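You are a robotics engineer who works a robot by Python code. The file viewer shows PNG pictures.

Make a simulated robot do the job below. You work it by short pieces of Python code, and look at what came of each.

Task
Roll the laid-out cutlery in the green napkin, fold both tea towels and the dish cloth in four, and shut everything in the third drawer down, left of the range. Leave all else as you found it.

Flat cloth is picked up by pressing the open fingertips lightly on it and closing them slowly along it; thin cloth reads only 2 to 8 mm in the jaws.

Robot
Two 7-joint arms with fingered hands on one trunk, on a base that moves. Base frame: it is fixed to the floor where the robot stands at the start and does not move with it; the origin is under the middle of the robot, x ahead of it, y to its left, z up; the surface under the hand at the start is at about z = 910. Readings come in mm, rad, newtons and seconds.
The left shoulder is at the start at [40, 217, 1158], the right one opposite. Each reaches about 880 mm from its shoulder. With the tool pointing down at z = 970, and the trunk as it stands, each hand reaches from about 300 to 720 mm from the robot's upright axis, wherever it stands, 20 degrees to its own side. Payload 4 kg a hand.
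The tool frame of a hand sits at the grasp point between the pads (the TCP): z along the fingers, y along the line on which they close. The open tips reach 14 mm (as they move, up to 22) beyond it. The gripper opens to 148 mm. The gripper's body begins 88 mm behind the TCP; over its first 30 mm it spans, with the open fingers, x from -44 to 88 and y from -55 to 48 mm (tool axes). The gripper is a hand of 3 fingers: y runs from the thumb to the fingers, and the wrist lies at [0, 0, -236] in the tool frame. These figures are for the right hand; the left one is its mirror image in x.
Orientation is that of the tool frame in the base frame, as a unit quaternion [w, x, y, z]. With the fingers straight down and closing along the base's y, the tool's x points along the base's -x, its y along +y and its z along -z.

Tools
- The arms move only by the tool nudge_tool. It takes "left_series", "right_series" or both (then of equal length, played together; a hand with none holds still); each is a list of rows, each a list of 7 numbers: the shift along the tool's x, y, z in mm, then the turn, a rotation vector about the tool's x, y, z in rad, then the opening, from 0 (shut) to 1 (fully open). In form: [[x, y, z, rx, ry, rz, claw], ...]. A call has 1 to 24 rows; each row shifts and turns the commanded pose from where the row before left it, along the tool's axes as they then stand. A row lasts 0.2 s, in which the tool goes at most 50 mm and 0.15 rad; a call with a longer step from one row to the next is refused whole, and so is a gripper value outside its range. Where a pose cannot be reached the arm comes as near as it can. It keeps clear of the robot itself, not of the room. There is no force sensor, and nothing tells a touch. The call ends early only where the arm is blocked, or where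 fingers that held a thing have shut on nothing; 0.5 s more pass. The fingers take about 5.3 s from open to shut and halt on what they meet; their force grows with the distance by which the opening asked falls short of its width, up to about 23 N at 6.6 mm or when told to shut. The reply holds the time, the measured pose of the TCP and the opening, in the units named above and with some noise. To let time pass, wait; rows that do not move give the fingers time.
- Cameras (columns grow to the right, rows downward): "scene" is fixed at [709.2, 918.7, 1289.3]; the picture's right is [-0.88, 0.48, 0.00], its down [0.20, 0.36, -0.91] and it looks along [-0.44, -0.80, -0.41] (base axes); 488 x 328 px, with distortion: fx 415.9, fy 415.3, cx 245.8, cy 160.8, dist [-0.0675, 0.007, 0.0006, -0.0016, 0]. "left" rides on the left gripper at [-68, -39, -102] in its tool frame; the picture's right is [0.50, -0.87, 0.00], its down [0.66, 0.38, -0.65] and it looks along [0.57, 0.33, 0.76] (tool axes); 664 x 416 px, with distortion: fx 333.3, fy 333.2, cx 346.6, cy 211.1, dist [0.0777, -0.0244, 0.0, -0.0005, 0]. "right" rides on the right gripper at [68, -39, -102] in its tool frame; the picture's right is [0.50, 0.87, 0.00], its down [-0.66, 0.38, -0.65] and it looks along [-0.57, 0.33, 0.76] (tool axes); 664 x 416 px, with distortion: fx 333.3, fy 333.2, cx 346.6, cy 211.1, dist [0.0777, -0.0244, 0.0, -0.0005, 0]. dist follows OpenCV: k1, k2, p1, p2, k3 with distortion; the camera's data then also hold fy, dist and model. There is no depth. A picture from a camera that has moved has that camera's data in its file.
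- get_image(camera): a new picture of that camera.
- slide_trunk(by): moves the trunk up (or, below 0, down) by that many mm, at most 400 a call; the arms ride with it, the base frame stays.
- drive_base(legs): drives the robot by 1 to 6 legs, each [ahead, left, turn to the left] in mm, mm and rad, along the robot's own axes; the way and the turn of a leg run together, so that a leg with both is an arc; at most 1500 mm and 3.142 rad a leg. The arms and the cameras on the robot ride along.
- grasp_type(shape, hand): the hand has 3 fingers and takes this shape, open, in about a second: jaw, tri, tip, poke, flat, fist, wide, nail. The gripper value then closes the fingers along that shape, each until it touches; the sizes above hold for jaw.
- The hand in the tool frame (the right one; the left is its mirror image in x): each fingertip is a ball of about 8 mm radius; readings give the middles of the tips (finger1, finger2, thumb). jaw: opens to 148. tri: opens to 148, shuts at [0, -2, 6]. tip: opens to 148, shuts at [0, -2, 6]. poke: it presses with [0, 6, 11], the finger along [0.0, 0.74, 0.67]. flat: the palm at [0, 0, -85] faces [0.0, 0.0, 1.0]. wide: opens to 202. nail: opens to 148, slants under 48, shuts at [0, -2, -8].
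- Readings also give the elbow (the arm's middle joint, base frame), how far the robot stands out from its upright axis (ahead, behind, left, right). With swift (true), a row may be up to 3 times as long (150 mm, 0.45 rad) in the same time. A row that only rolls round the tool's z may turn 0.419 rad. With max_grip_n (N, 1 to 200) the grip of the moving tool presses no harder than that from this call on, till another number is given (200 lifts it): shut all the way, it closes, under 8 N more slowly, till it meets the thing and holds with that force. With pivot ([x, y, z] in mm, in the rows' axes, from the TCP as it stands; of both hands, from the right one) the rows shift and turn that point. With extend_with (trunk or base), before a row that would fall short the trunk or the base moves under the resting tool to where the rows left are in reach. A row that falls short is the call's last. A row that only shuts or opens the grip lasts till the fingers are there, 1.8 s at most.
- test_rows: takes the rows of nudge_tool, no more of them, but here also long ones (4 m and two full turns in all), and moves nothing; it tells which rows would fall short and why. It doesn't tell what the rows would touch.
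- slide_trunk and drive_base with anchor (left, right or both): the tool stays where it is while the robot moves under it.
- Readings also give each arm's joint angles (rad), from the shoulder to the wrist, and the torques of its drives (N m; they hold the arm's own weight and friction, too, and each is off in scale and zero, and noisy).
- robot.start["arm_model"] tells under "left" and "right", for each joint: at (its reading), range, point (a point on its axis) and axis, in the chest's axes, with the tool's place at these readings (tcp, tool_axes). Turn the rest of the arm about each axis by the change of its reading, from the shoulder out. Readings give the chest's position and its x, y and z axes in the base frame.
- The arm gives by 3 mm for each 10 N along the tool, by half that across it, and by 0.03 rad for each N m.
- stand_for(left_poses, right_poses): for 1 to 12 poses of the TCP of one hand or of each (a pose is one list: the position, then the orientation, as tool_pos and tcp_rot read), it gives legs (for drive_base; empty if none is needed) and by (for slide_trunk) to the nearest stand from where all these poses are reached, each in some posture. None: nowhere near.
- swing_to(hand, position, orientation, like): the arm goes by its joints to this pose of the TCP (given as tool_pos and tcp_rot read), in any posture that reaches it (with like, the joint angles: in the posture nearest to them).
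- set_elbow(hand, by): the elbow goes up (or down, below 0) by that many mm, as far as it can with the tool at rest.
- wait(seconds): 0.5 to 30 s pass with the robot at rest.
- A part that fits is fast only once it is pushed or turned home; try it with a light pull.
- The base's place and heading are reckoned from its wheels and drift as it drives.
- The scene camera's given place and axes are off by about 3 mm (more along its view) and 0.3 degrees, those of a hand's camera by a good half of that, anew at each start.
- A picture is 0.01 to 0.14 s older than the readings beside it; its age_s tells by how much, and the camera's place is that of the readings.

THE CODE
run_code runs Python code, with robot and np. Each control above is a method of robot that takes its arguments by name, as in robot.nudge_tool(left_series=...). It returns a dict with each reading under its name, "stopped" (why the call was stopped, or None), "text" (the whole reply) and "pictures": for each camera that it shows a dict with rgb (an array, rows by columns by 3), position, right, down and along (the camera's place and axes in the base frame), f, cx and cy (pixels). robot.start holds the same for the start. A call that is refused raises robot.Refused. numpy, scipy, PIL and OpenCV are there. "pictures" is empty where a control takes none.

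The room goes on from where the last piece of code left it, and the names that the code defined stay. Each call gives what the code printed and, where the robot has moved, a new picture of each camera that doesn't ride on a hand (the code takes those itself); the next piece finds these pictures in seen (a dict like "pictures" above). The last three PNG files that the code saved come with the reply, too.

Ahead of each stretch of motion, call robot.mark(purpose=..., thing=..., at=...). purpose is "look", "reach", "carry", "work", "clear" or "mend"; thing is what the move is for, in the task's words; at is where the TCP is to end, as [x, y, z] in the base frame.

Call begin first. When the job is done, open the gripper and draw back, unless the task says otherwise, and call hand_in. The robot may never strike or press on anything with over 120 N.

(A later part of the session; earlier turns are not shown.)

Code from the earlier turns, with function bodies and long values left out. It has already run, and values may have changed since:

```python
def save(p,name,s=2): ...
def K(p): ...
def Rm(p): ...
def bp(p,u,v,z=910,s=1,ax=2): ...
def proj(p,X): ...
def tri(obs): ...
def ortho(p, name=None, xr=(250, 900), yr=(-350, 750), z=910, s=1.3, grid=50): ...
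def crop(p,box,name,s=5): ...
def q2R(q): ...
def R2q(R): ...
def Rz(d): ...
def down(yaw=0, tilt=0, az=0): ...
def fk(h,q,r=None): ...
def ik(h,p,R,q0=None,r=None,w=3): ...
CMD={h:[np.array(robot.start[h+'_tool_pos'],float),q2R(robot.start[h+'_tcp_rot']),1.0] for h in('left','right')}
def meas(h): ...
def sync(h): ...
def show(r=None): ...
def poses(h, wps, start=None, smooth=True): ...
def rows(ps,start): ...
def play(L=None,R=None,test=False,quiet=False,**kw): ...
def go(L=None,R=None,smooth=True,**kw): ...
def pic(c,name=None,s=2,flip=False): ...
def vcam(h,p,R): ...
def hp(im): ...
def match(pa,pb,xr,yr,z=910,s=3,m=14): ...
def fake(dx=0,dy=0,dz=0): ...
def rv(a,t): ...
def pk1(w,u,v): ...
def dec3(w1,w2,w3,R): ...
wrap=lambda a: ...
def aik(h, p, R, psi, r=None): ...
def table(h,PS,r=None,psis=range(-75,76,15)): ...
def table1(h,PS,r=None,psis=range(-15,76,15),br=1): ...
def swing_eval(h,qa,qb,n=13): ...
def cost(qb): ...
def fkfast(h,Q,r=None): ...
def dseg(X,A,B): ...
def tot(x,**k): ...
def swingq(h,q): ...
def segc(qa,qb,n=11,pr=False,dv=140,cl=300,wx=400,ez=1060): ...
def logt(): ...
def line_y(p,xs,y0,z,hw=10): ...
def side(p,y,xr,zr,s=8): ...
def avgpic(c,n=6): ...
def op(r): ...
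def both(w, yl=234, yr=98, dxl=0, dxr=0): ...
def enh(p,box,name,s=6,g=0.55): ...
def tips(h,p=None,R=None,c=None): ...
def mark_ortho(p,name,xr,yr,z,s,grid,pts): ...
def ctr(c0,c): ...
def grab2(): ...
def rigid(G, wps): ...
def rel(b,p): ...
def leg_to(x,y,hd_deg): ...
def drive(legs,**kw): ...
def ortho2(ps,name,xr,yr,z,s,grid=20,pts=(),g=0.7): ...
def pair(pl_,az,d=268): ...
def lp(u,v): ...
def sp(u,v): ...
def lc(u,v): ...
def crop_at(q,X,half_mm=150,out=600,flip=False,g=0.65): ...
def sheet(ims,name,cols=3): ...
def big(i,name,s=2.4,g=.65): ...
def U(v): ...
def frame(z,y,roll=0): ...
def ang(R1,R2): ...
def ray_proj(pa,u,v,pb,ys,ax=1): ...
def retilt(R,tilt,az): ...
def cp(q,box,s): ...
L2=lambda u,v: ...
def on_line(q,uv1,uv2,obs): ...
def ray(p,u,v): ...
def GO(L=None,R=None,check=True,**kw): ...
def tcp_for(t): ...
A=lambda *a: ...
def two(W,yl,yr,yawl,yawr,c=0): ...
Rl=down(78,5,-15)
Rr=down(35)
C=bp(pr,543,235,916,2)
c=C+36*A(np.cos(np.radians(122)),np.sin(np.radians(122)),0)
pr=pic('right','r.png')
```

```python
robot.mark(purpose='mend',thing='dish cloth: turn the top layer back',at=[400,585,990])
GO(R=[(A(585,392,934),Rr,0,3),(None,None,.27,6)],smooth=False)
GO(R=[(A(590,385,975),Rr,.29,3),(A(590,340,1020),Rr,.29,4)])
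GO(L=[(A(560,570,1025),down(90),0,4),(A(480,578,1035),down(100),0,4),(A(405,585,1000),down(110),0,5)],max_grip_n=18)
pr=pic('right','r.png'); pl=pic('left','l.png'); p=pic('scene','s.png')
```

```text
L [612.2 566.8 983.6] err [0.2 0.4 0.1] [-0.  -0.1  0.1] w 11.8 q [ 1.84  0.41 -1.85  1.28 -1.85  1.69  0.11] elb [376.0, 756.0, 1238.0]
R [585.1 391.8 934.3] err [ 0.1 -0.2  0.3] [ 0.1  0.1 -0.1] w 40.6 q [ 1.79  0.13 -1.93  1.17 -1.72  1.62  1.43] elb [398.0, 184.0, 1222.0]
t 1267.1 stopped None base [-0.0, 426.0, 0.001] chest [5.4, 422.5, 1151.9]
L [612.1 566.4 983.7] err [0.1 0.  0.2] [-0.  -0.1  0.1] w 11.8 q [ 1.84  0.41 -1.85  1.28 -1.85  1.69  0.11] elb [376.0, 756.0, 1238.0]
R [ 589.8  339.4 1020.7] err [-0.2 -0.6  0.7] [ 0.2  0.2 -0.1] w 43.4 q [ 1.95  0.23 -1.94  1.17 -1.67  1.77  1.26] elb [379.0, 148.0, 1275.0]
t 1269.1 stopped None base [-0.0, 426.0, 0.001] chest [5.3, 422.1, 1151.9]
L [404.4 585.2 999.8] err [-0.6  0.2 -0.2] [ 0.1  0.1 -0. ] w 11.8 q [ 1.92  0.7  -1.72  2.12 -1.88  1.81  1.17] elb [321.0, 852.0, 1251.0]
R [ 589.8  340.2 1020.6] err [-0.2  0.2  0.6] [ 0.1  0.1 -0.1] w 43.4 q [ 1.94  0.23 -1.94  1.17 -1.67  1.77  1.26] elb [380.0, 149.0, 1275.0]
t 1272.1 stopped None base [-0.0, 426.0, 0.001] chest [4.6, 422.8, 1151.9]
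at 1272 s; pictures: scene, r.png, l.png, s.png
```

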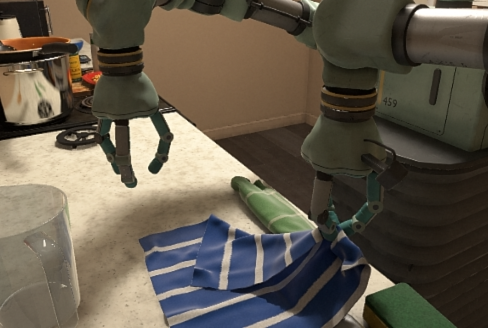

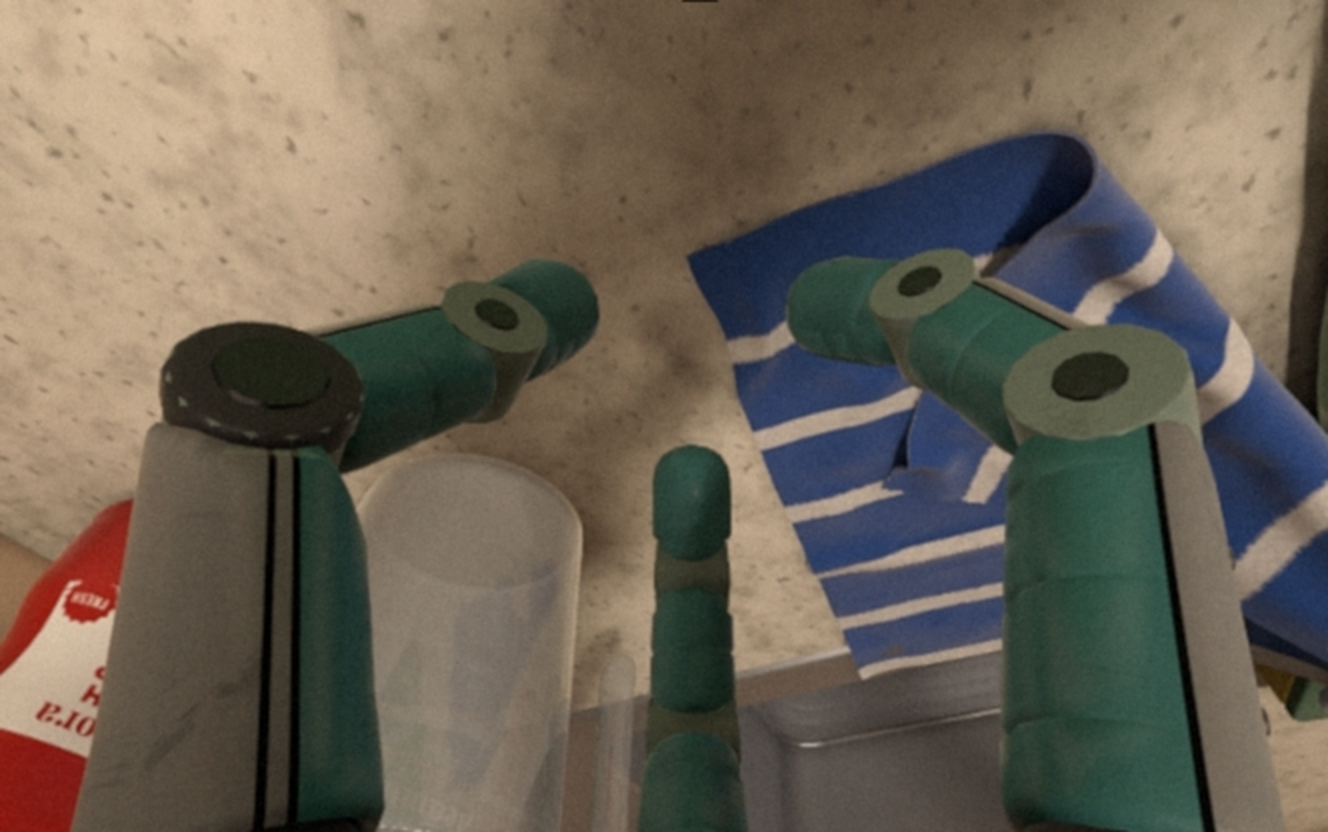

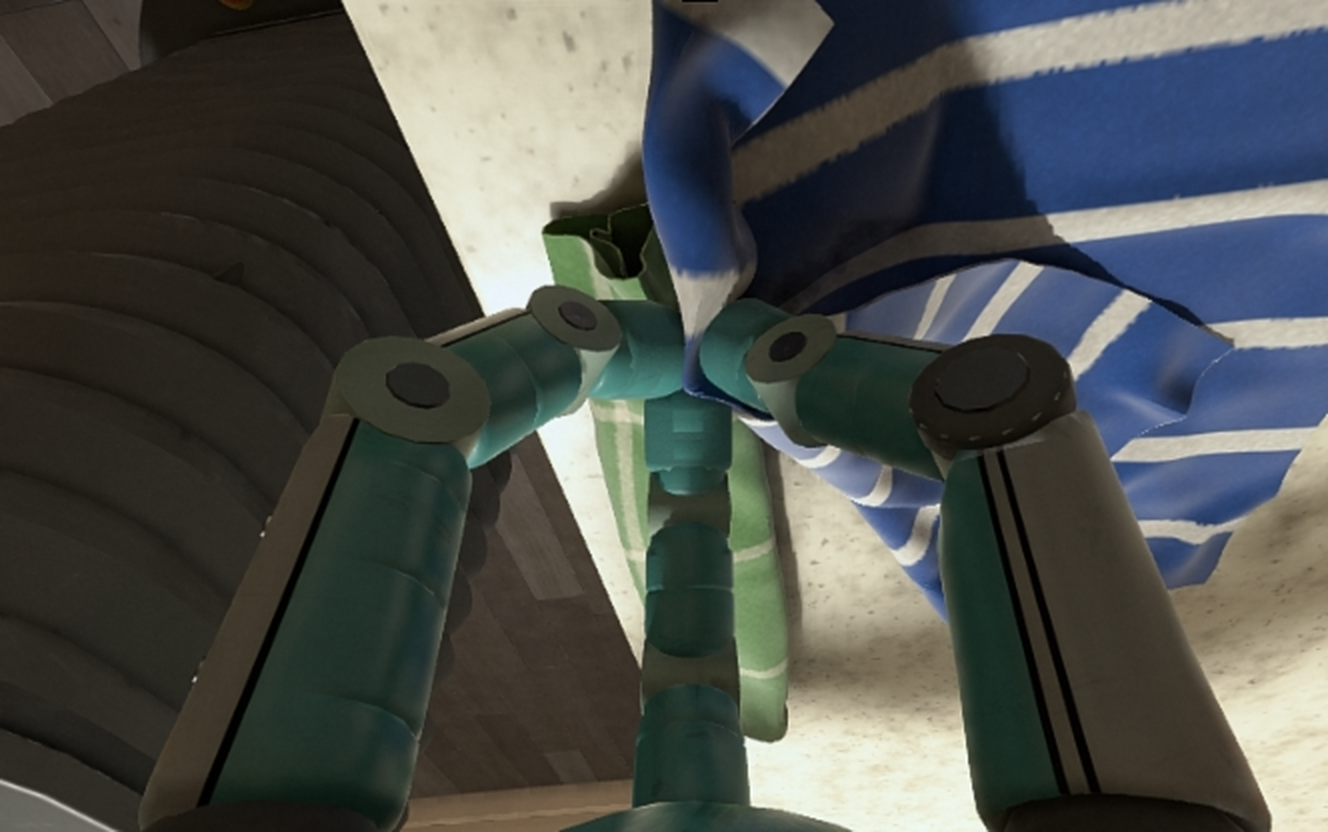

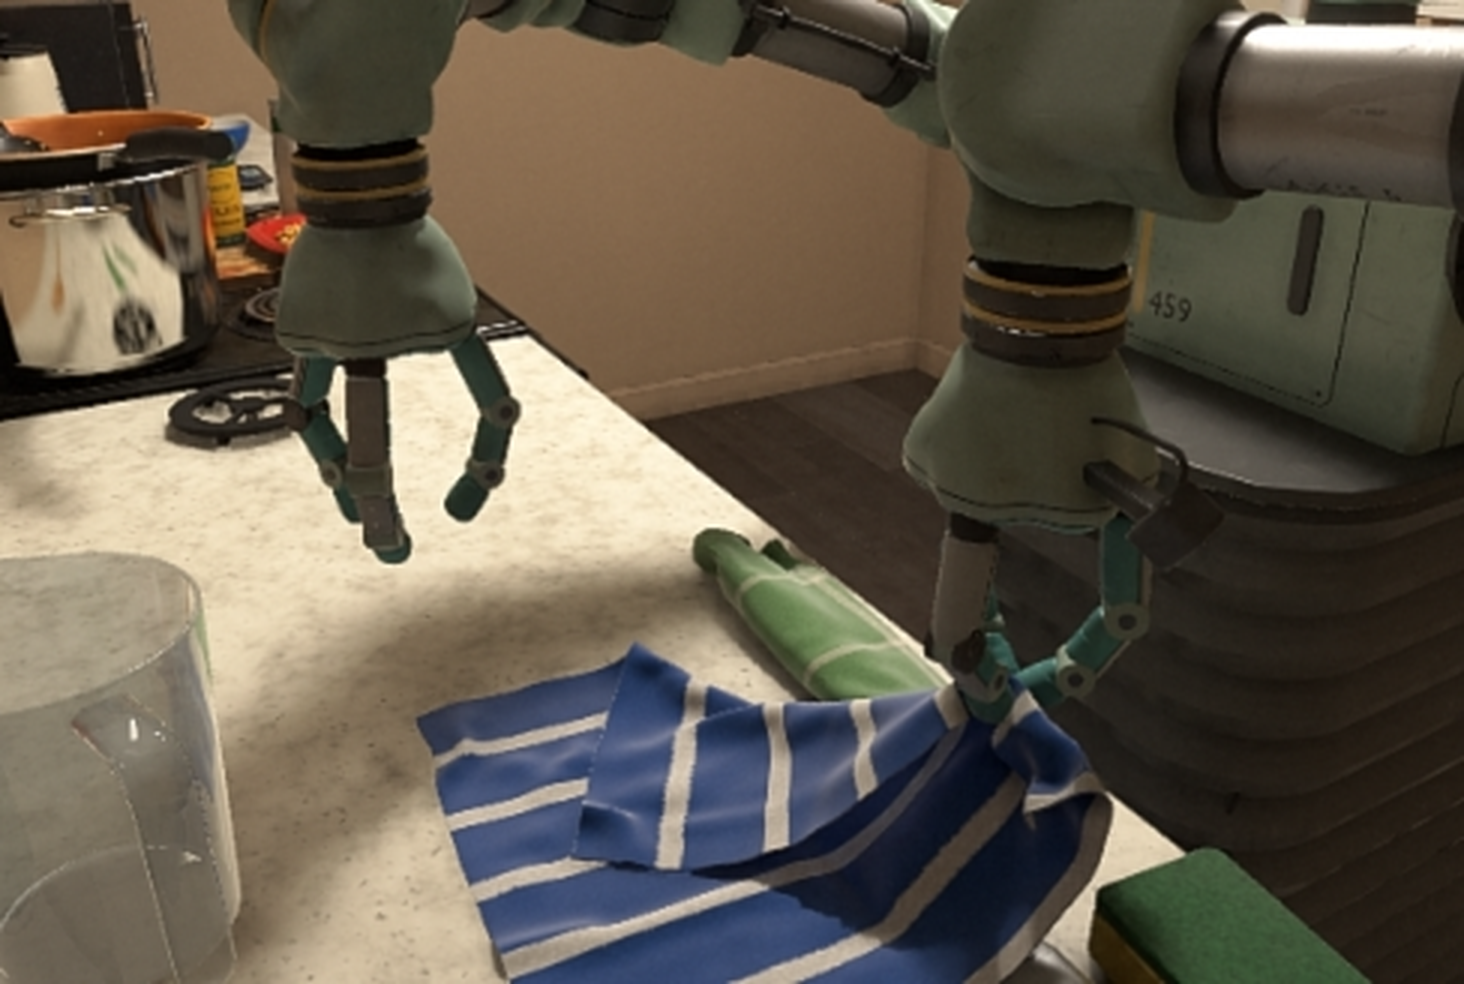

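```python
BR=bp(pr,686,256,914,2); BL=bp(pr,860,680,918,2); E1=bp(pr,900,180,914,2); print(BR.round(0),BL.round(0),E1.round(0))
a1=np.degrees(np.arctan2(*(BL-BR)[[1,0]])); a2=np.degrees(np.arctan2(*(E1-BR)[[1,0]]))%360; print(a1,a2)
b=(a1+a2)/2; c=BR+37*A(np.cos(np.radians(b)),np.sin(np.radians(b)),0); print(b,c)
Rr=down(b+180+90-360)
robot.mark(purpose='mend',thing='dish cloth: take its two flat corners',at=[float(c[0]),float(c[1]),923])
GO(R=[(A(c[0],c[1],960),Rr,.29,4),(A(c[0],c[1],923),Rr,.29,4)],L=[(A(440,580,995),down(110),0,4),(A(490,575,965),down(110),0,4)],max_grip_n=17)
GO(R=[(None,None,.03,9),(None,None,0,1),(None,None,0,1)],L=[(None,None,.2,6),(A(495,575,1000),None,.29,5)],max_grip_n=17,smooth=False)
pr=pic('right','r.png'); pl=pic('left','l.png'); p=pic('scene','s.png')
```

```text
[604. 364. 914.] [627. 657. 918.] [532. 370. 914.]
85.37289159207747 175.55039593634848
130.46164376421297 [579.49 392.44 914.  ]
L [489.5 575.1 964.6] err [-0.5  0.1 -0.4] [-0.2 -0.  -0. ] w 10.8 q [ 1.83  0.6  -1.78  1.8  -1.92  1.75  0.98] elb [349.0, 819.0, 1229.0]
R [579.2 392.6 925.8] err [-0.29  0.16  2.8 ] [ 0.2  0.2 -0.2] w 44.2 q [ 1.78  0.14 -1.93  1.2  -1.73  1.6   1.37] elb [399.0, 181.0, 1218.0]
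t 1274.3 stopped None base [-0.0, 426.0, 0.001] chest [4.4, 422.6, 1152.0]
L [494.2 575.4 999.6] err [-0.8  0.4 -0.4] [-0.3 -0.2 -0. ] w 42.7 q [ 1.9   0.59 -1.77  1.76 -1.88  1.81  0.92] elb [345.0, 816.0, 1250.0]
R [579.3 392.8 924. ] err [-0.19  0.36  1.  ] [ 0.1  0.1 -0.2] w 13.9 q [ 1.77  0.14 -1.93  1.2  -1.73  1.6   1.37] elb [399.0, 181.0, 1217.0]
t 1278.5 stopped None base [-0.0, 426.0, 0.001] chest [4.8, 422.6, 1151.9]
at 1278 s; pictures: scene, r.png, l.png, s.png
```

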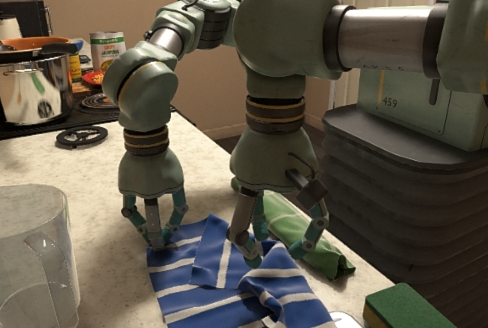

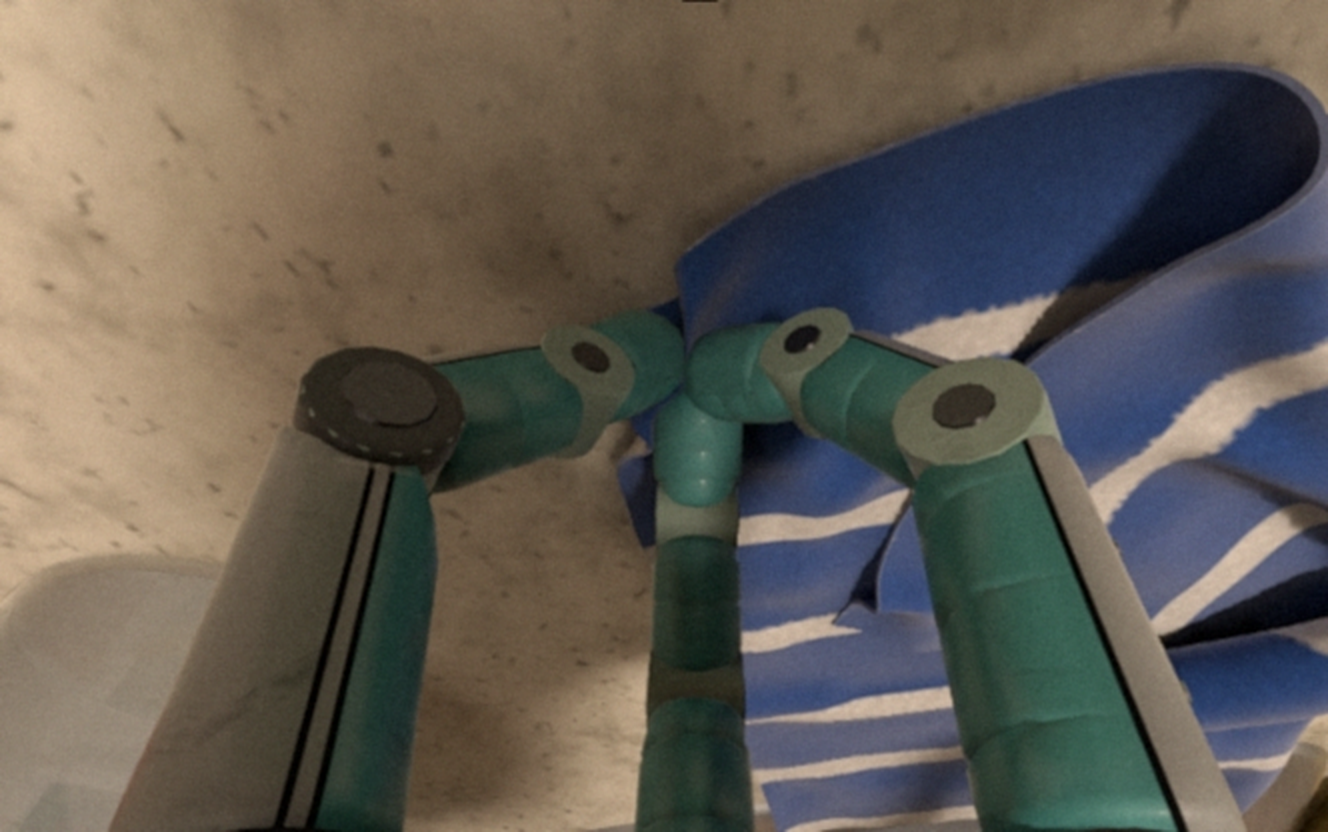

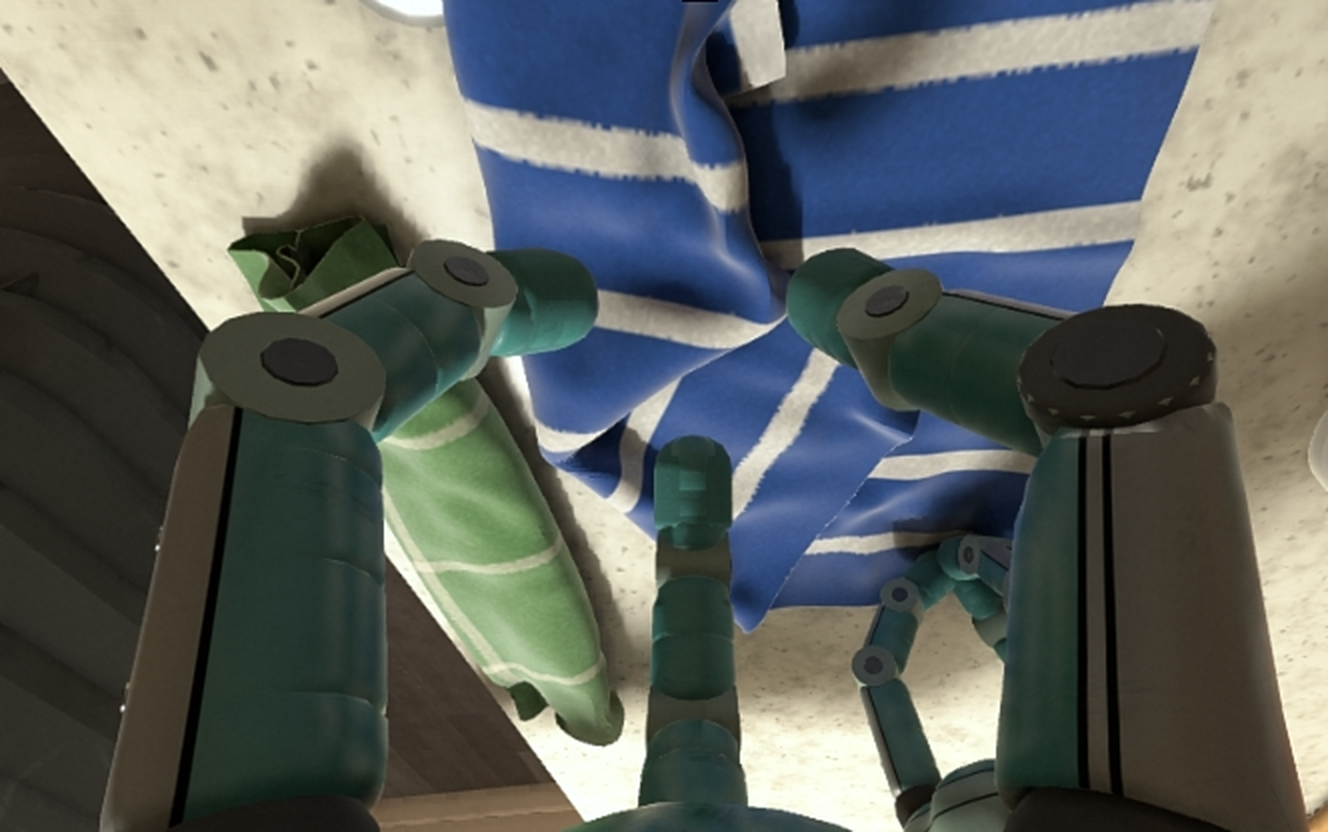

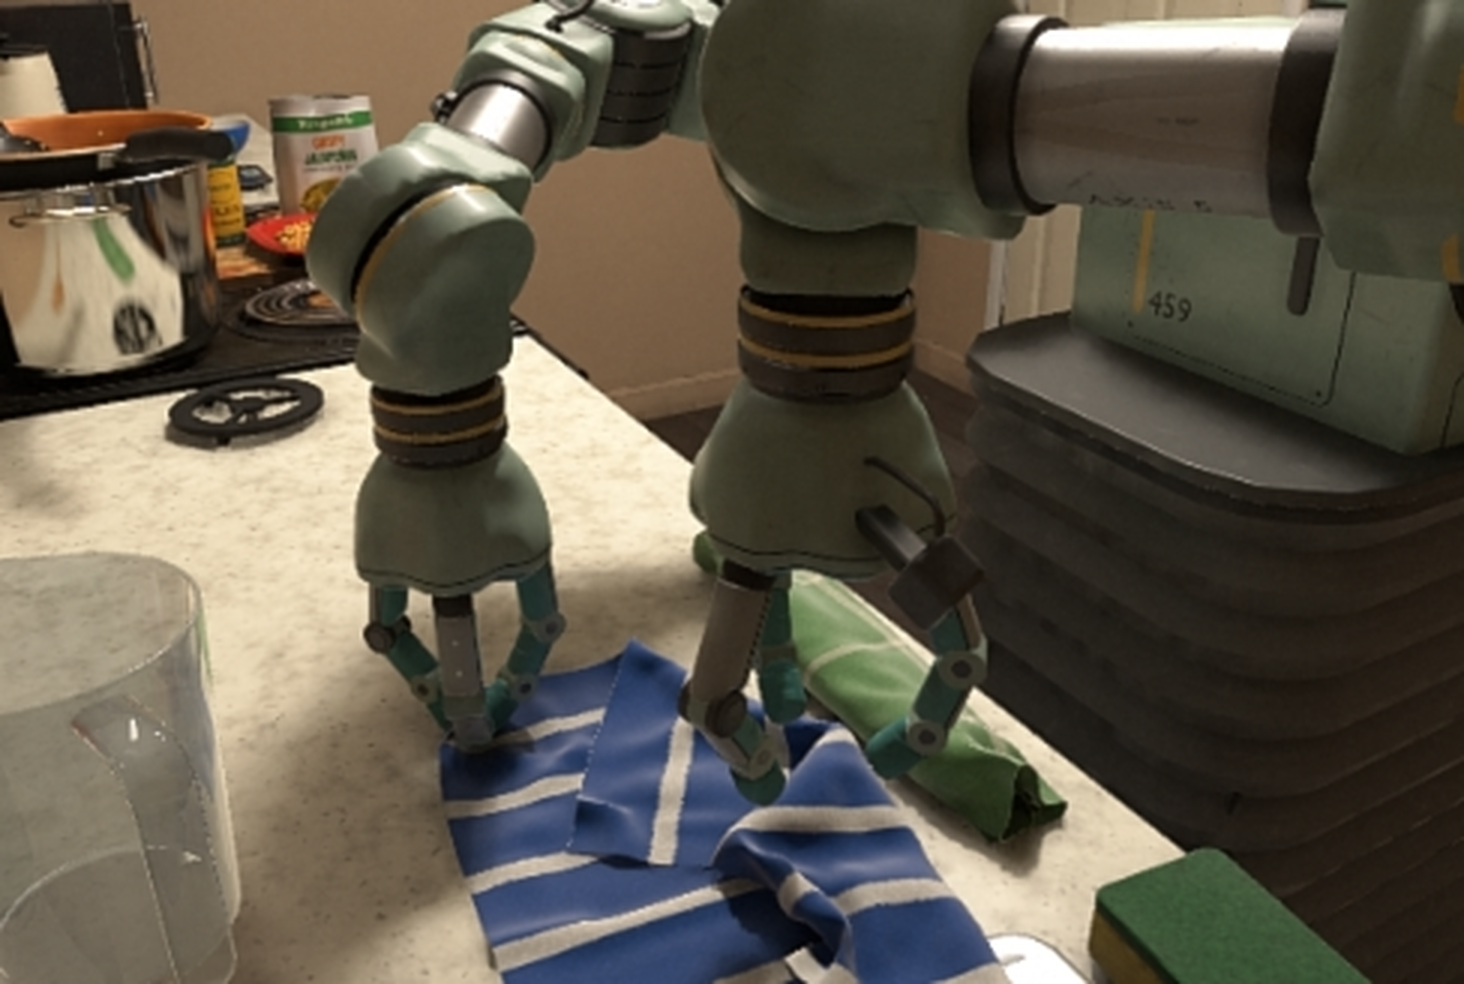

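```python
Rl=down(130)
GO(R=[(A(578,375,930),Rr,0,2),(A(576,340,932),Rr,0,4)],L=[(A(545,585,1000),Rl,.29,3),(A(592,582,975),Rl,.29,3)],max_grip_n=18)
pl=pic('left','l.png')
ortho2([pl],'o.png',(520,680),(520,660),915,5)
```

```text
L [591.  581.9 974.5] err [-1.  -0.1 -0.5] [ 0.   0.  -0.3] w 42.7 q [ 1.81  0.44 -1.81  1.29 -1.89  1.81  0.95] elb [375.0, 766.0, 1227.0]
R [575.1 339.3 932.7] err [-0.9 -0.7  0.7] [ 0.2  0.2 -0.2] w 12.0 q [ 1.81  0.28 -1.94  1.32 -1.74  1.59  1.36] elb [390.0, 131.0, 1227.0]
t 1280.2 stopped None base [-0.0, 426.0, 0.001] chest [5.3, 422.2, 1151.9]
at 1280 s; pictures: scene, l.png, o.png
```

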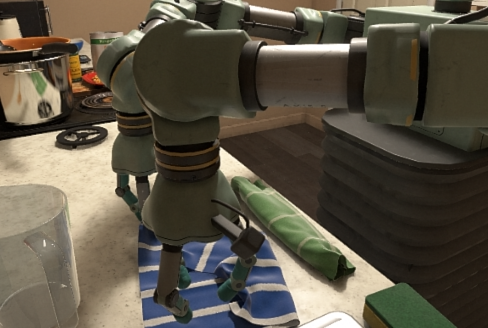

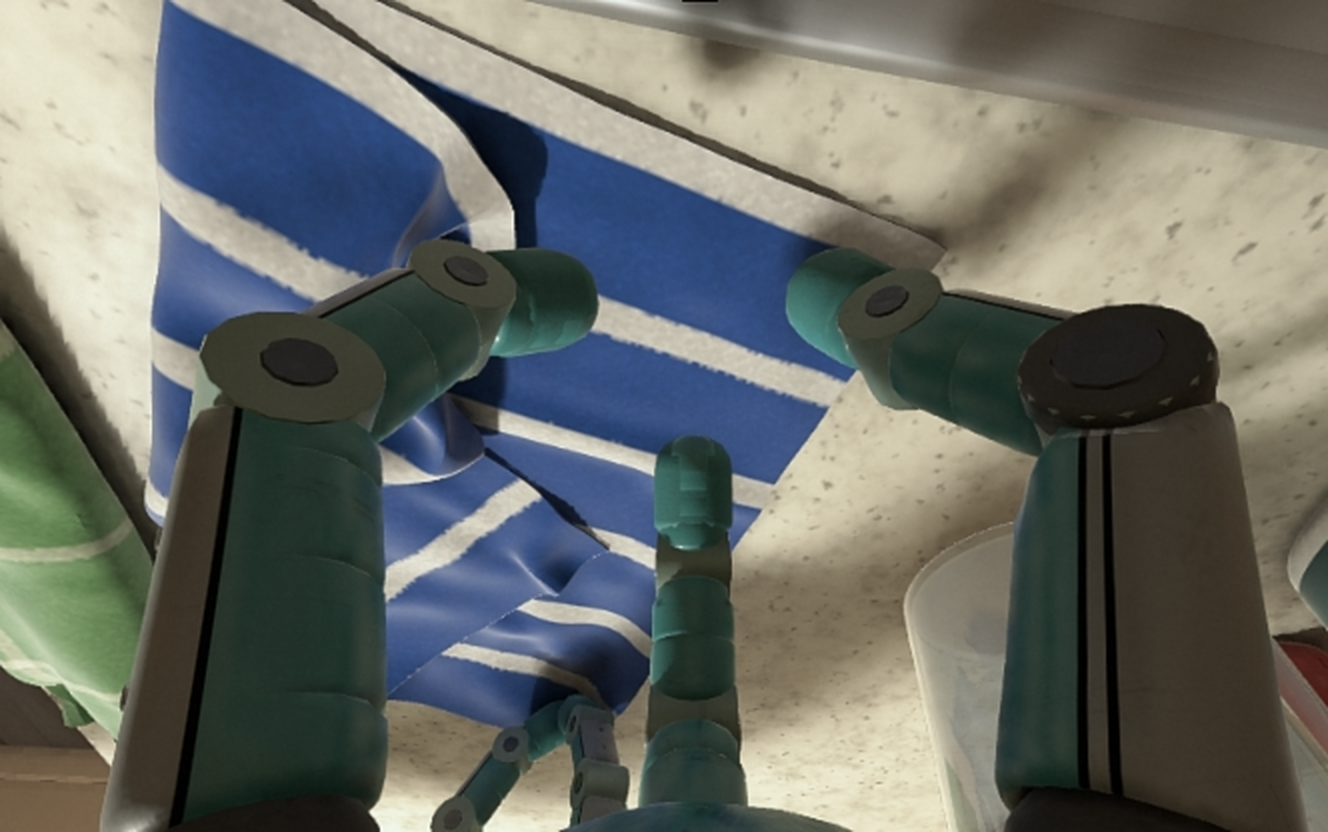

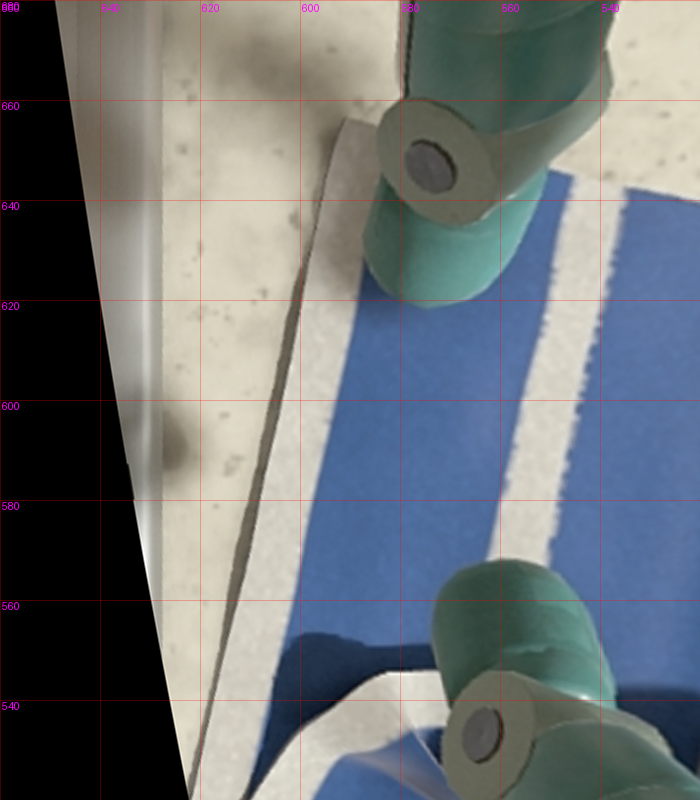

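```python
Rl=down(122)
GO(L=[(A(624.6,571.4,950),Rl,.29,3),(A(624.6,571.4,923),Rl,.29,3)])
GO(L=[(None,None,.03,9),(None,None,0,1),(None,None,0,1)],max_grip_n=17,smooth=False)
pl=pic('left','l.png')
```

```text
L [624.7 570.8 925.9] err [ 0.1 -0.6  2.9] [-0.1 -0.1 -0.2] w 43.2 q [ 1.71  0.34 -1.83  1.09 -1.89  1.73  0.75] elb [392.0, 731.0, 1194.0]
R [574.9 339.2 932.7] err [-1.1 -0.8  0.7] [ 0.2  0.2 -0.2] w 12.0 q [ 1.81  0.28 -1.95  1.32 -1.74  1.59  1.35] elb [390.0, 132.0, 1227.0]
t 1281.9 stopped None base [-0.0, 426.1, 0.001] chest [4.4, 422.0, 1152.0]
L [624.5 571.  923.8] err [-0.1 -0.4  0.8] [ 0.1 -0.1 -0.2] w 13.2 q [ 1.71  0.34 -1.83  1.09 -1.89  1.73  0.75] elb [391.0, 732.0, 1193.0]
R [575.5 339.3 932.1] err [-0.5 -0.7  0.1] [ 0.1  0.3 -0.2] w 12.0 q [ 1.81  0.28 -1.95  1.32 -1.74  1.59  1.35] elb [390.0, 132.0, 1227.0]
t 1285.3 stopped None base [-0.0, 426.1, 0.001] chest [5.2, 422.1, 1151.9]
at 1285 s; pictures: scene, l.png
```

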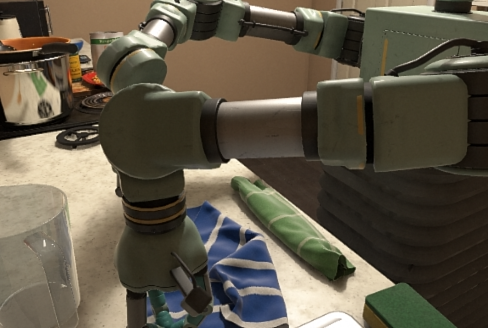

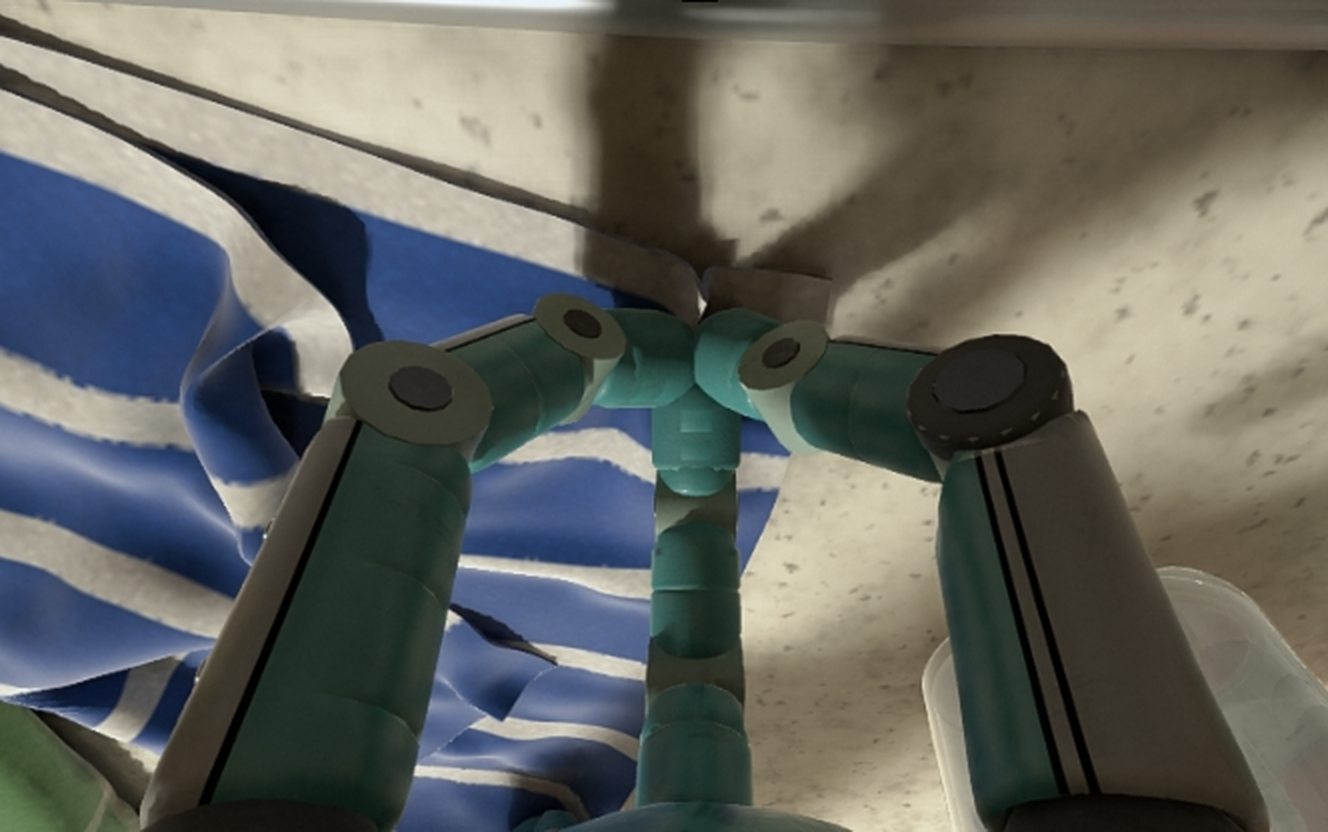

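```python
robot.mark(purpose='work',thing='dish cloth: lift and spread',at=[640,575,1215])
GO(L=[(A(600,573,990),down(130),0,3),(A(575,574,1100),down(135,14,0),0,5),(A(590,575,1200),down(135,26,0),0,5),(A(645,575,1215),down(135,30,0),0,4)],
   R=[(A(580,339,990),down(43),0,3),(A(575,339,1100),down(45,14,0),0,5),(A(590,339,1200),down(45,26,0),0,5),(A(645,339,1215),down(45,30,0),0,4)],max_grip_n=20)
p=pic('scene','s.png'); pl=pic('left','l.png'); pr=pic('right','r.png')
```

```text
STOP time: 1287.0
left_tool_pos: [588.1, 573.3, 1031.3]
left_tcp_rot: [-0.018, 0.912, -0.407, 0.044]
left_grip_width: 0.0
left_shape: jaw
left_fingertips: [[-7.2, 3.6, 6.7], [5.7, 3.7, 5.6], [0.3, -6.7, 6.0]]
left_joint angles: [1.911, 0.457, -1.782, 1.386, -1.911, 1.824, 1.058]
left_joint torques: [22.31, 0.29, 8.23, -1.37, -0.22, 0.03, 0.13]
left_elbow: [363.0, 773.0, 1260.0]
right_tool_pos: [579.0, 338.6, 1030.8]
right_tcp_rot: [0.04, -0.373, 0.927, -0.016]
right_grip_width: 12.0
right_shape: jaw
right_fingertips: [[5.3, 4.2, 2.0], [-5.7, 3.8, 1.8], [0.5, -9.5, 3.6]]
right_joint angles: [1.986, 0.293, -1.918, 1.349, -1.719, 1.686, 1.265]
right_joint torques: [18.56, 0.25, 5.64, -1.93, -0.19, 0.0, 0.07]
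right_elbow: [370.0, 126.0, 1288.0]
left joints allow a turn about the tool's z of: [4.014, -2.443]
right joints allow a turn about the tool's z of: [1.745, -4.189]
trunk travel left (down, up): [-323.0, 182.0]
robot x, y, heading: [-0.0, 426.0, 0.001]
stands out: [630.0, 280.0, 430.0, 370.0]
chest position: [5.7, 422.2, 1151.8]
chest axes: [[1.0, -0.0015, -0.0058], [0.0015, 1.0, -0.0003], [0.0058, 0.0003, 1.0]]
stopped in row 5 (left hand): the held thing left the tool; the commanded pose is now the measured one
L [ 588.1  573.3 1031.3] err [ -56.9   -1.7 -183.7] [ 0.8 24.5 -3. ] w 0.0 q [ 1.91  0.46 -1.78  1.39 -1.91  1.82  1.06] elb [363.0, 773.0, 1260.0]
R [ 579.   338.6 1030.8] err [ -66.    -0.4 -184.2] [ 0.4 25.1 -1.1] w 12.0 q [ 1.99  0.29 -1.92  1.35 -1.72  1.69  1.26] elb [370.0, 126.0, 1288.0]
t 1287.0 stopped stopped in row 5 (left hand): the held thing left the tool; the commanded pose is now the measured one base [-0.0, 426.0, 0.001] chest [5.7, 422.2, 1151.8]
at 1287 s; pictures: scene, s.png, l.png, r.png
```

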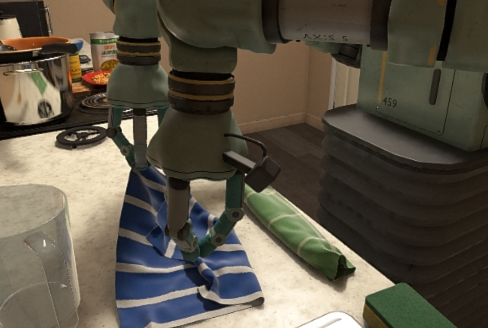

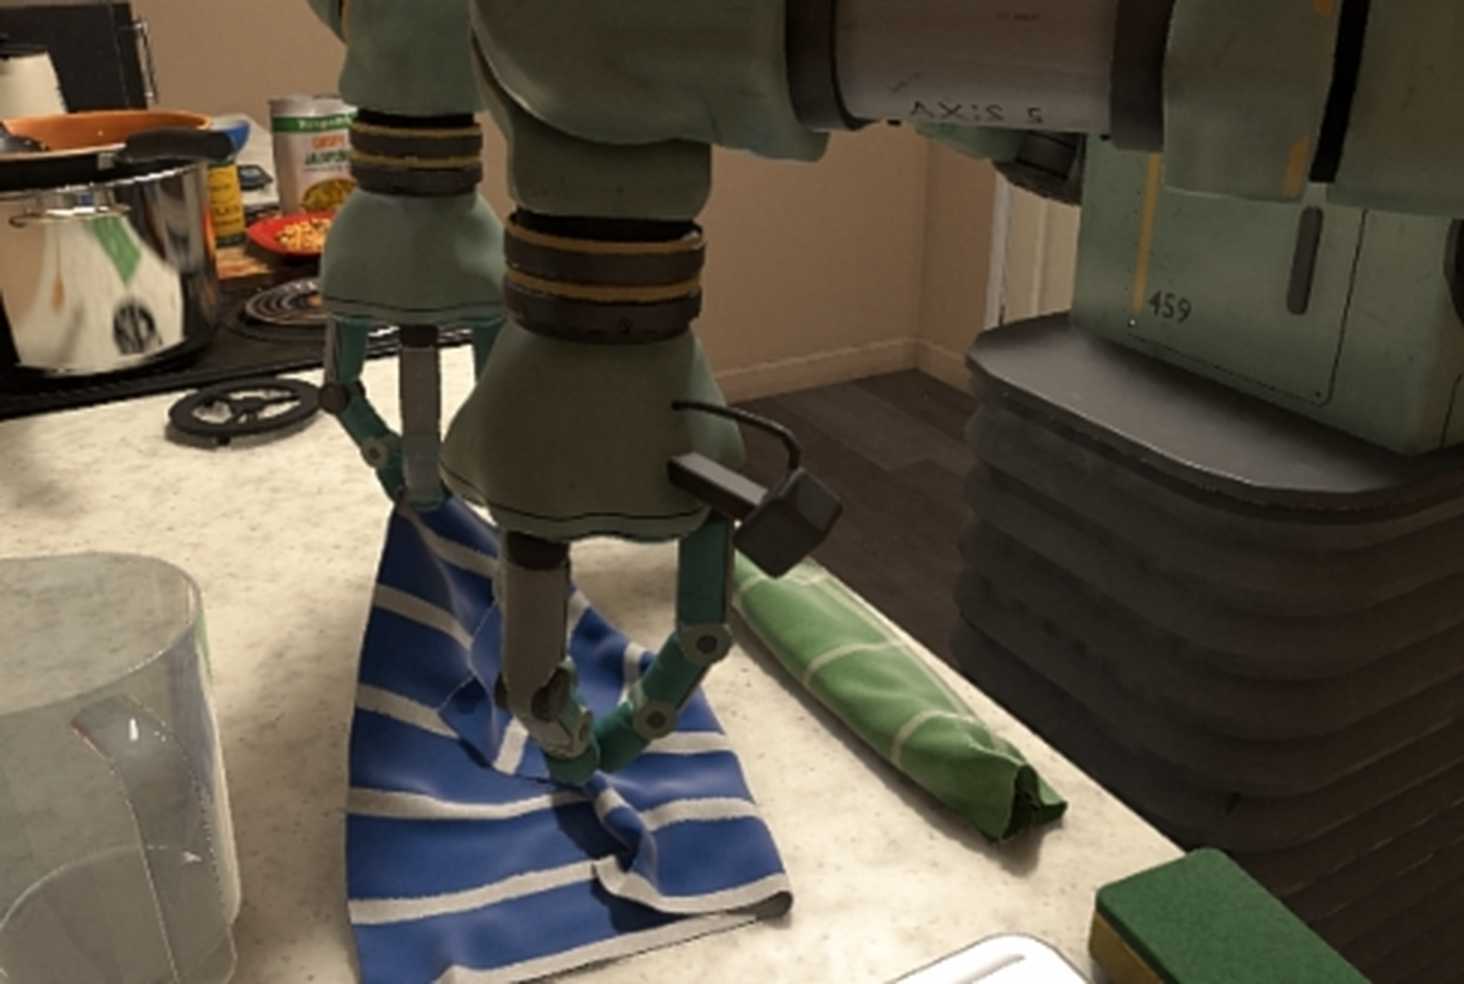

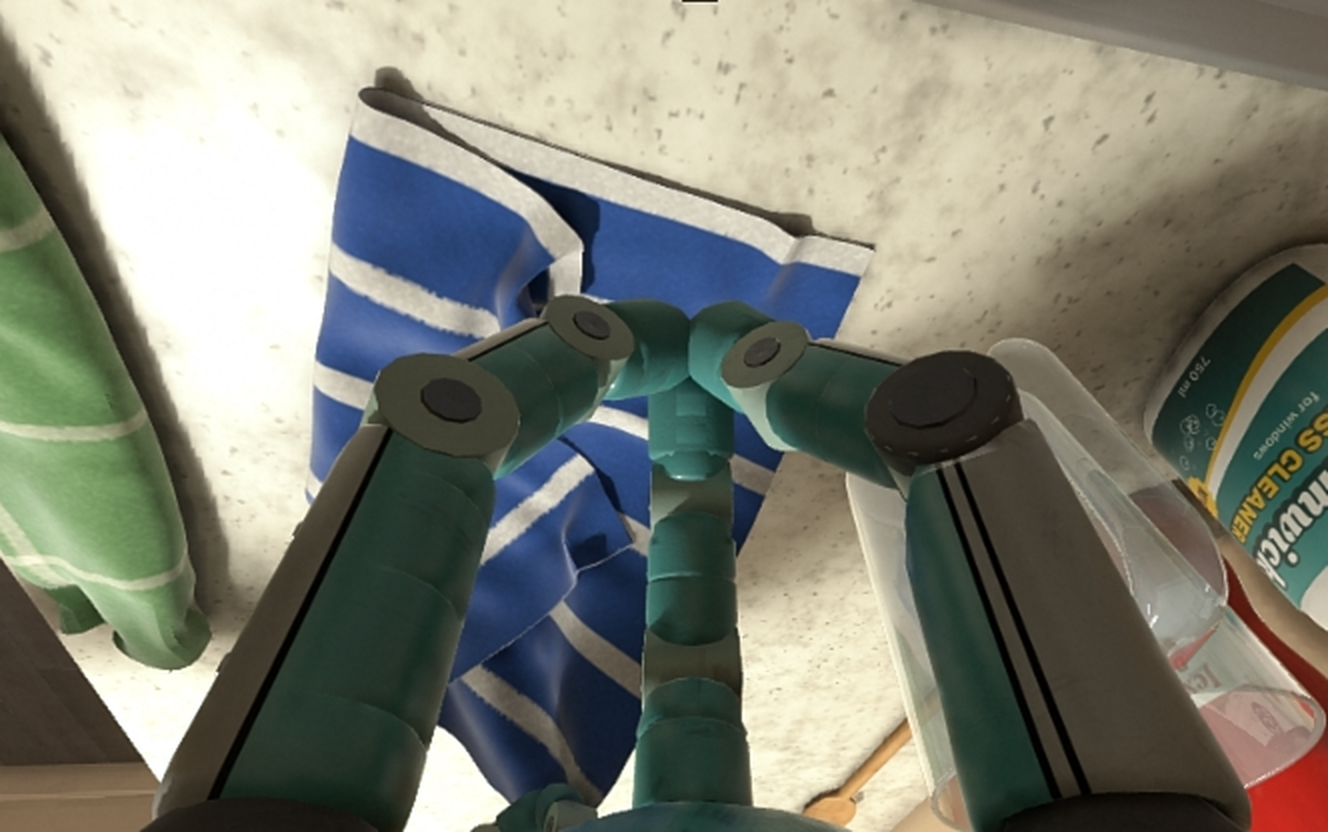

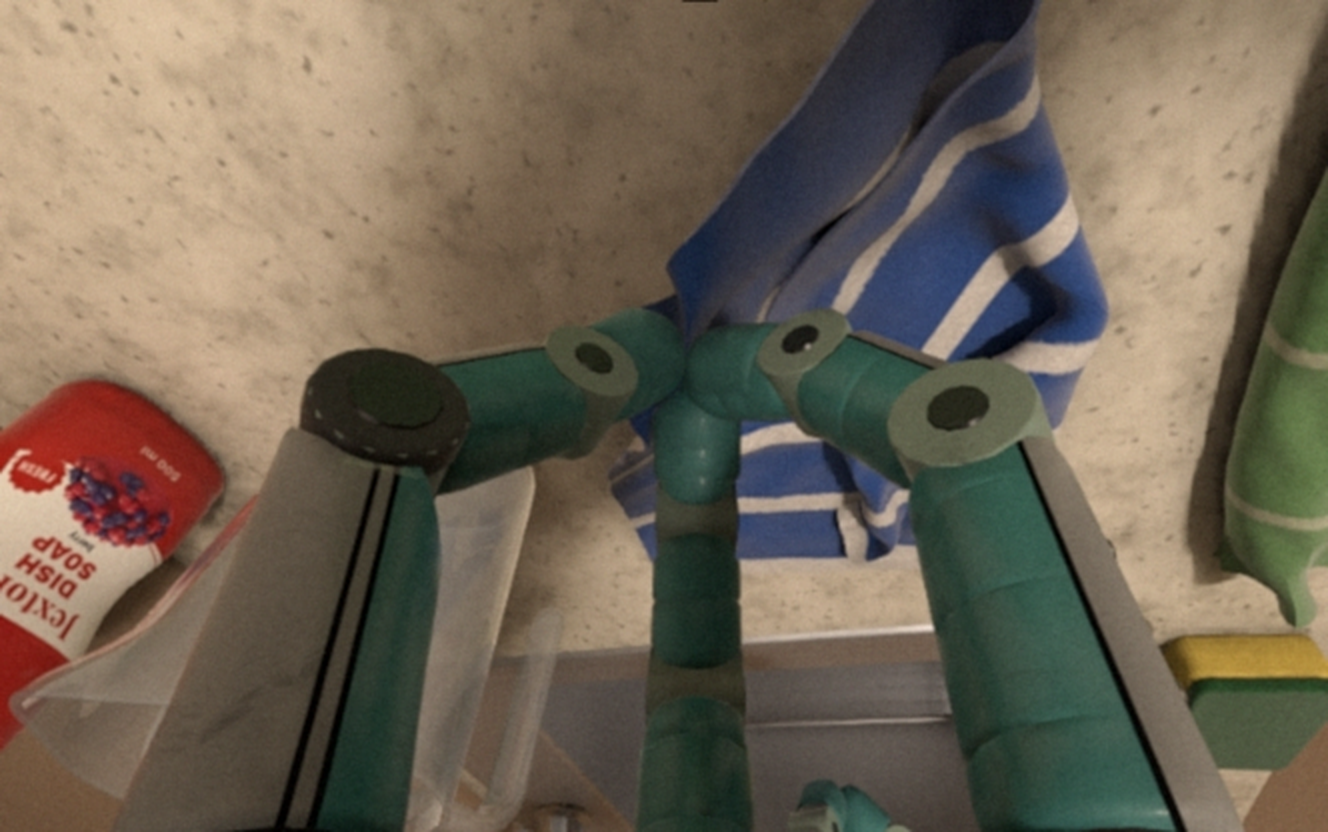

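```python
sync('left'); sync('right'); CMD['left'][2]=0; CMD['right'][2]=0
def corner(C,E1,E2,d):
    u1=U((E1-C)[:2]); u2=U((E2-C)[:2]); b=U(u1+u2); az=np.degrees(np.arctan2(-b[1],-b[0]))
    return A(*(C[:2]+d*b),0), az
C=bp(pl,873,247,914,2); c,az=corner(C,bp(pl,600,160,914,2),bp(pl,770,490,914,2),41); print(C.round(0),c.round(0),az)
robot.mark(purpose='mend',thing='dish cloth: left corner again',at=[float(c[0]),float(c[1]),922])
Rl=down(az+90)
GO(L=[(A(c[0],c[1],955),Rl,.35,7),(A(c[0],c[1],922),Rl,.35,4)])
pl=pic('left','l0.png')
GO(L=[(None,None,.03,11),(None,None,0,1),(None,None,0,1)],max_grip_n=17,smooth=False)
pl=pic('left','l.png')
```

```text
[671. 554. 914.] [640. 527.   0.] 40.999482991385435
L [639.2 526.4 925.7] err [-0.66 -0.67  3.7 ] [-0.1 -0.3 -0. ] w 51.1 q [ 1.69  0.2  -1.82  0.92 -1.88  1.75  0.87] elb [401.0, 682.0, 1188.0]
R [ 577.3  338.1 1031.7] err [-1.7 -0.5  0.9] [0. 0. 0.] w 12.0 q [ 1.99  0.29 -1.92  1.35 -1.72  1.69  1.27] elb [370.0, 126.0, 1288.0]
t 1289.7 stopped None base [-0.0, 426.1, 0.001] chest [4.4, 421.7, 1152.0]
L [639.5 526.5 923.7] err [-0.36 -0.57  1.7 ] [-0.1 -0.3 -0. ] w 14.4 q [ 1.69  0.2  -1.82  0.93 -1.88  1.75  0.87] elb [401.0, 682.0, 1188.0]
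R [ 578.   338.3 1031. ] err [-1.  -0.3  0.2] [0. 0. 0.] w 12.0 q [ 1.99  0.29 -1.92  1.35 -1.72  1.69  1.27] elb [370.0, 126.0, 1288.0]
t 1293.9 stopped None base [-0.0, 426.1, 0.001] chest [5.2, 421.8, 1151.9]
at 1294 s; pictures: scene, l0.png, l.png
```

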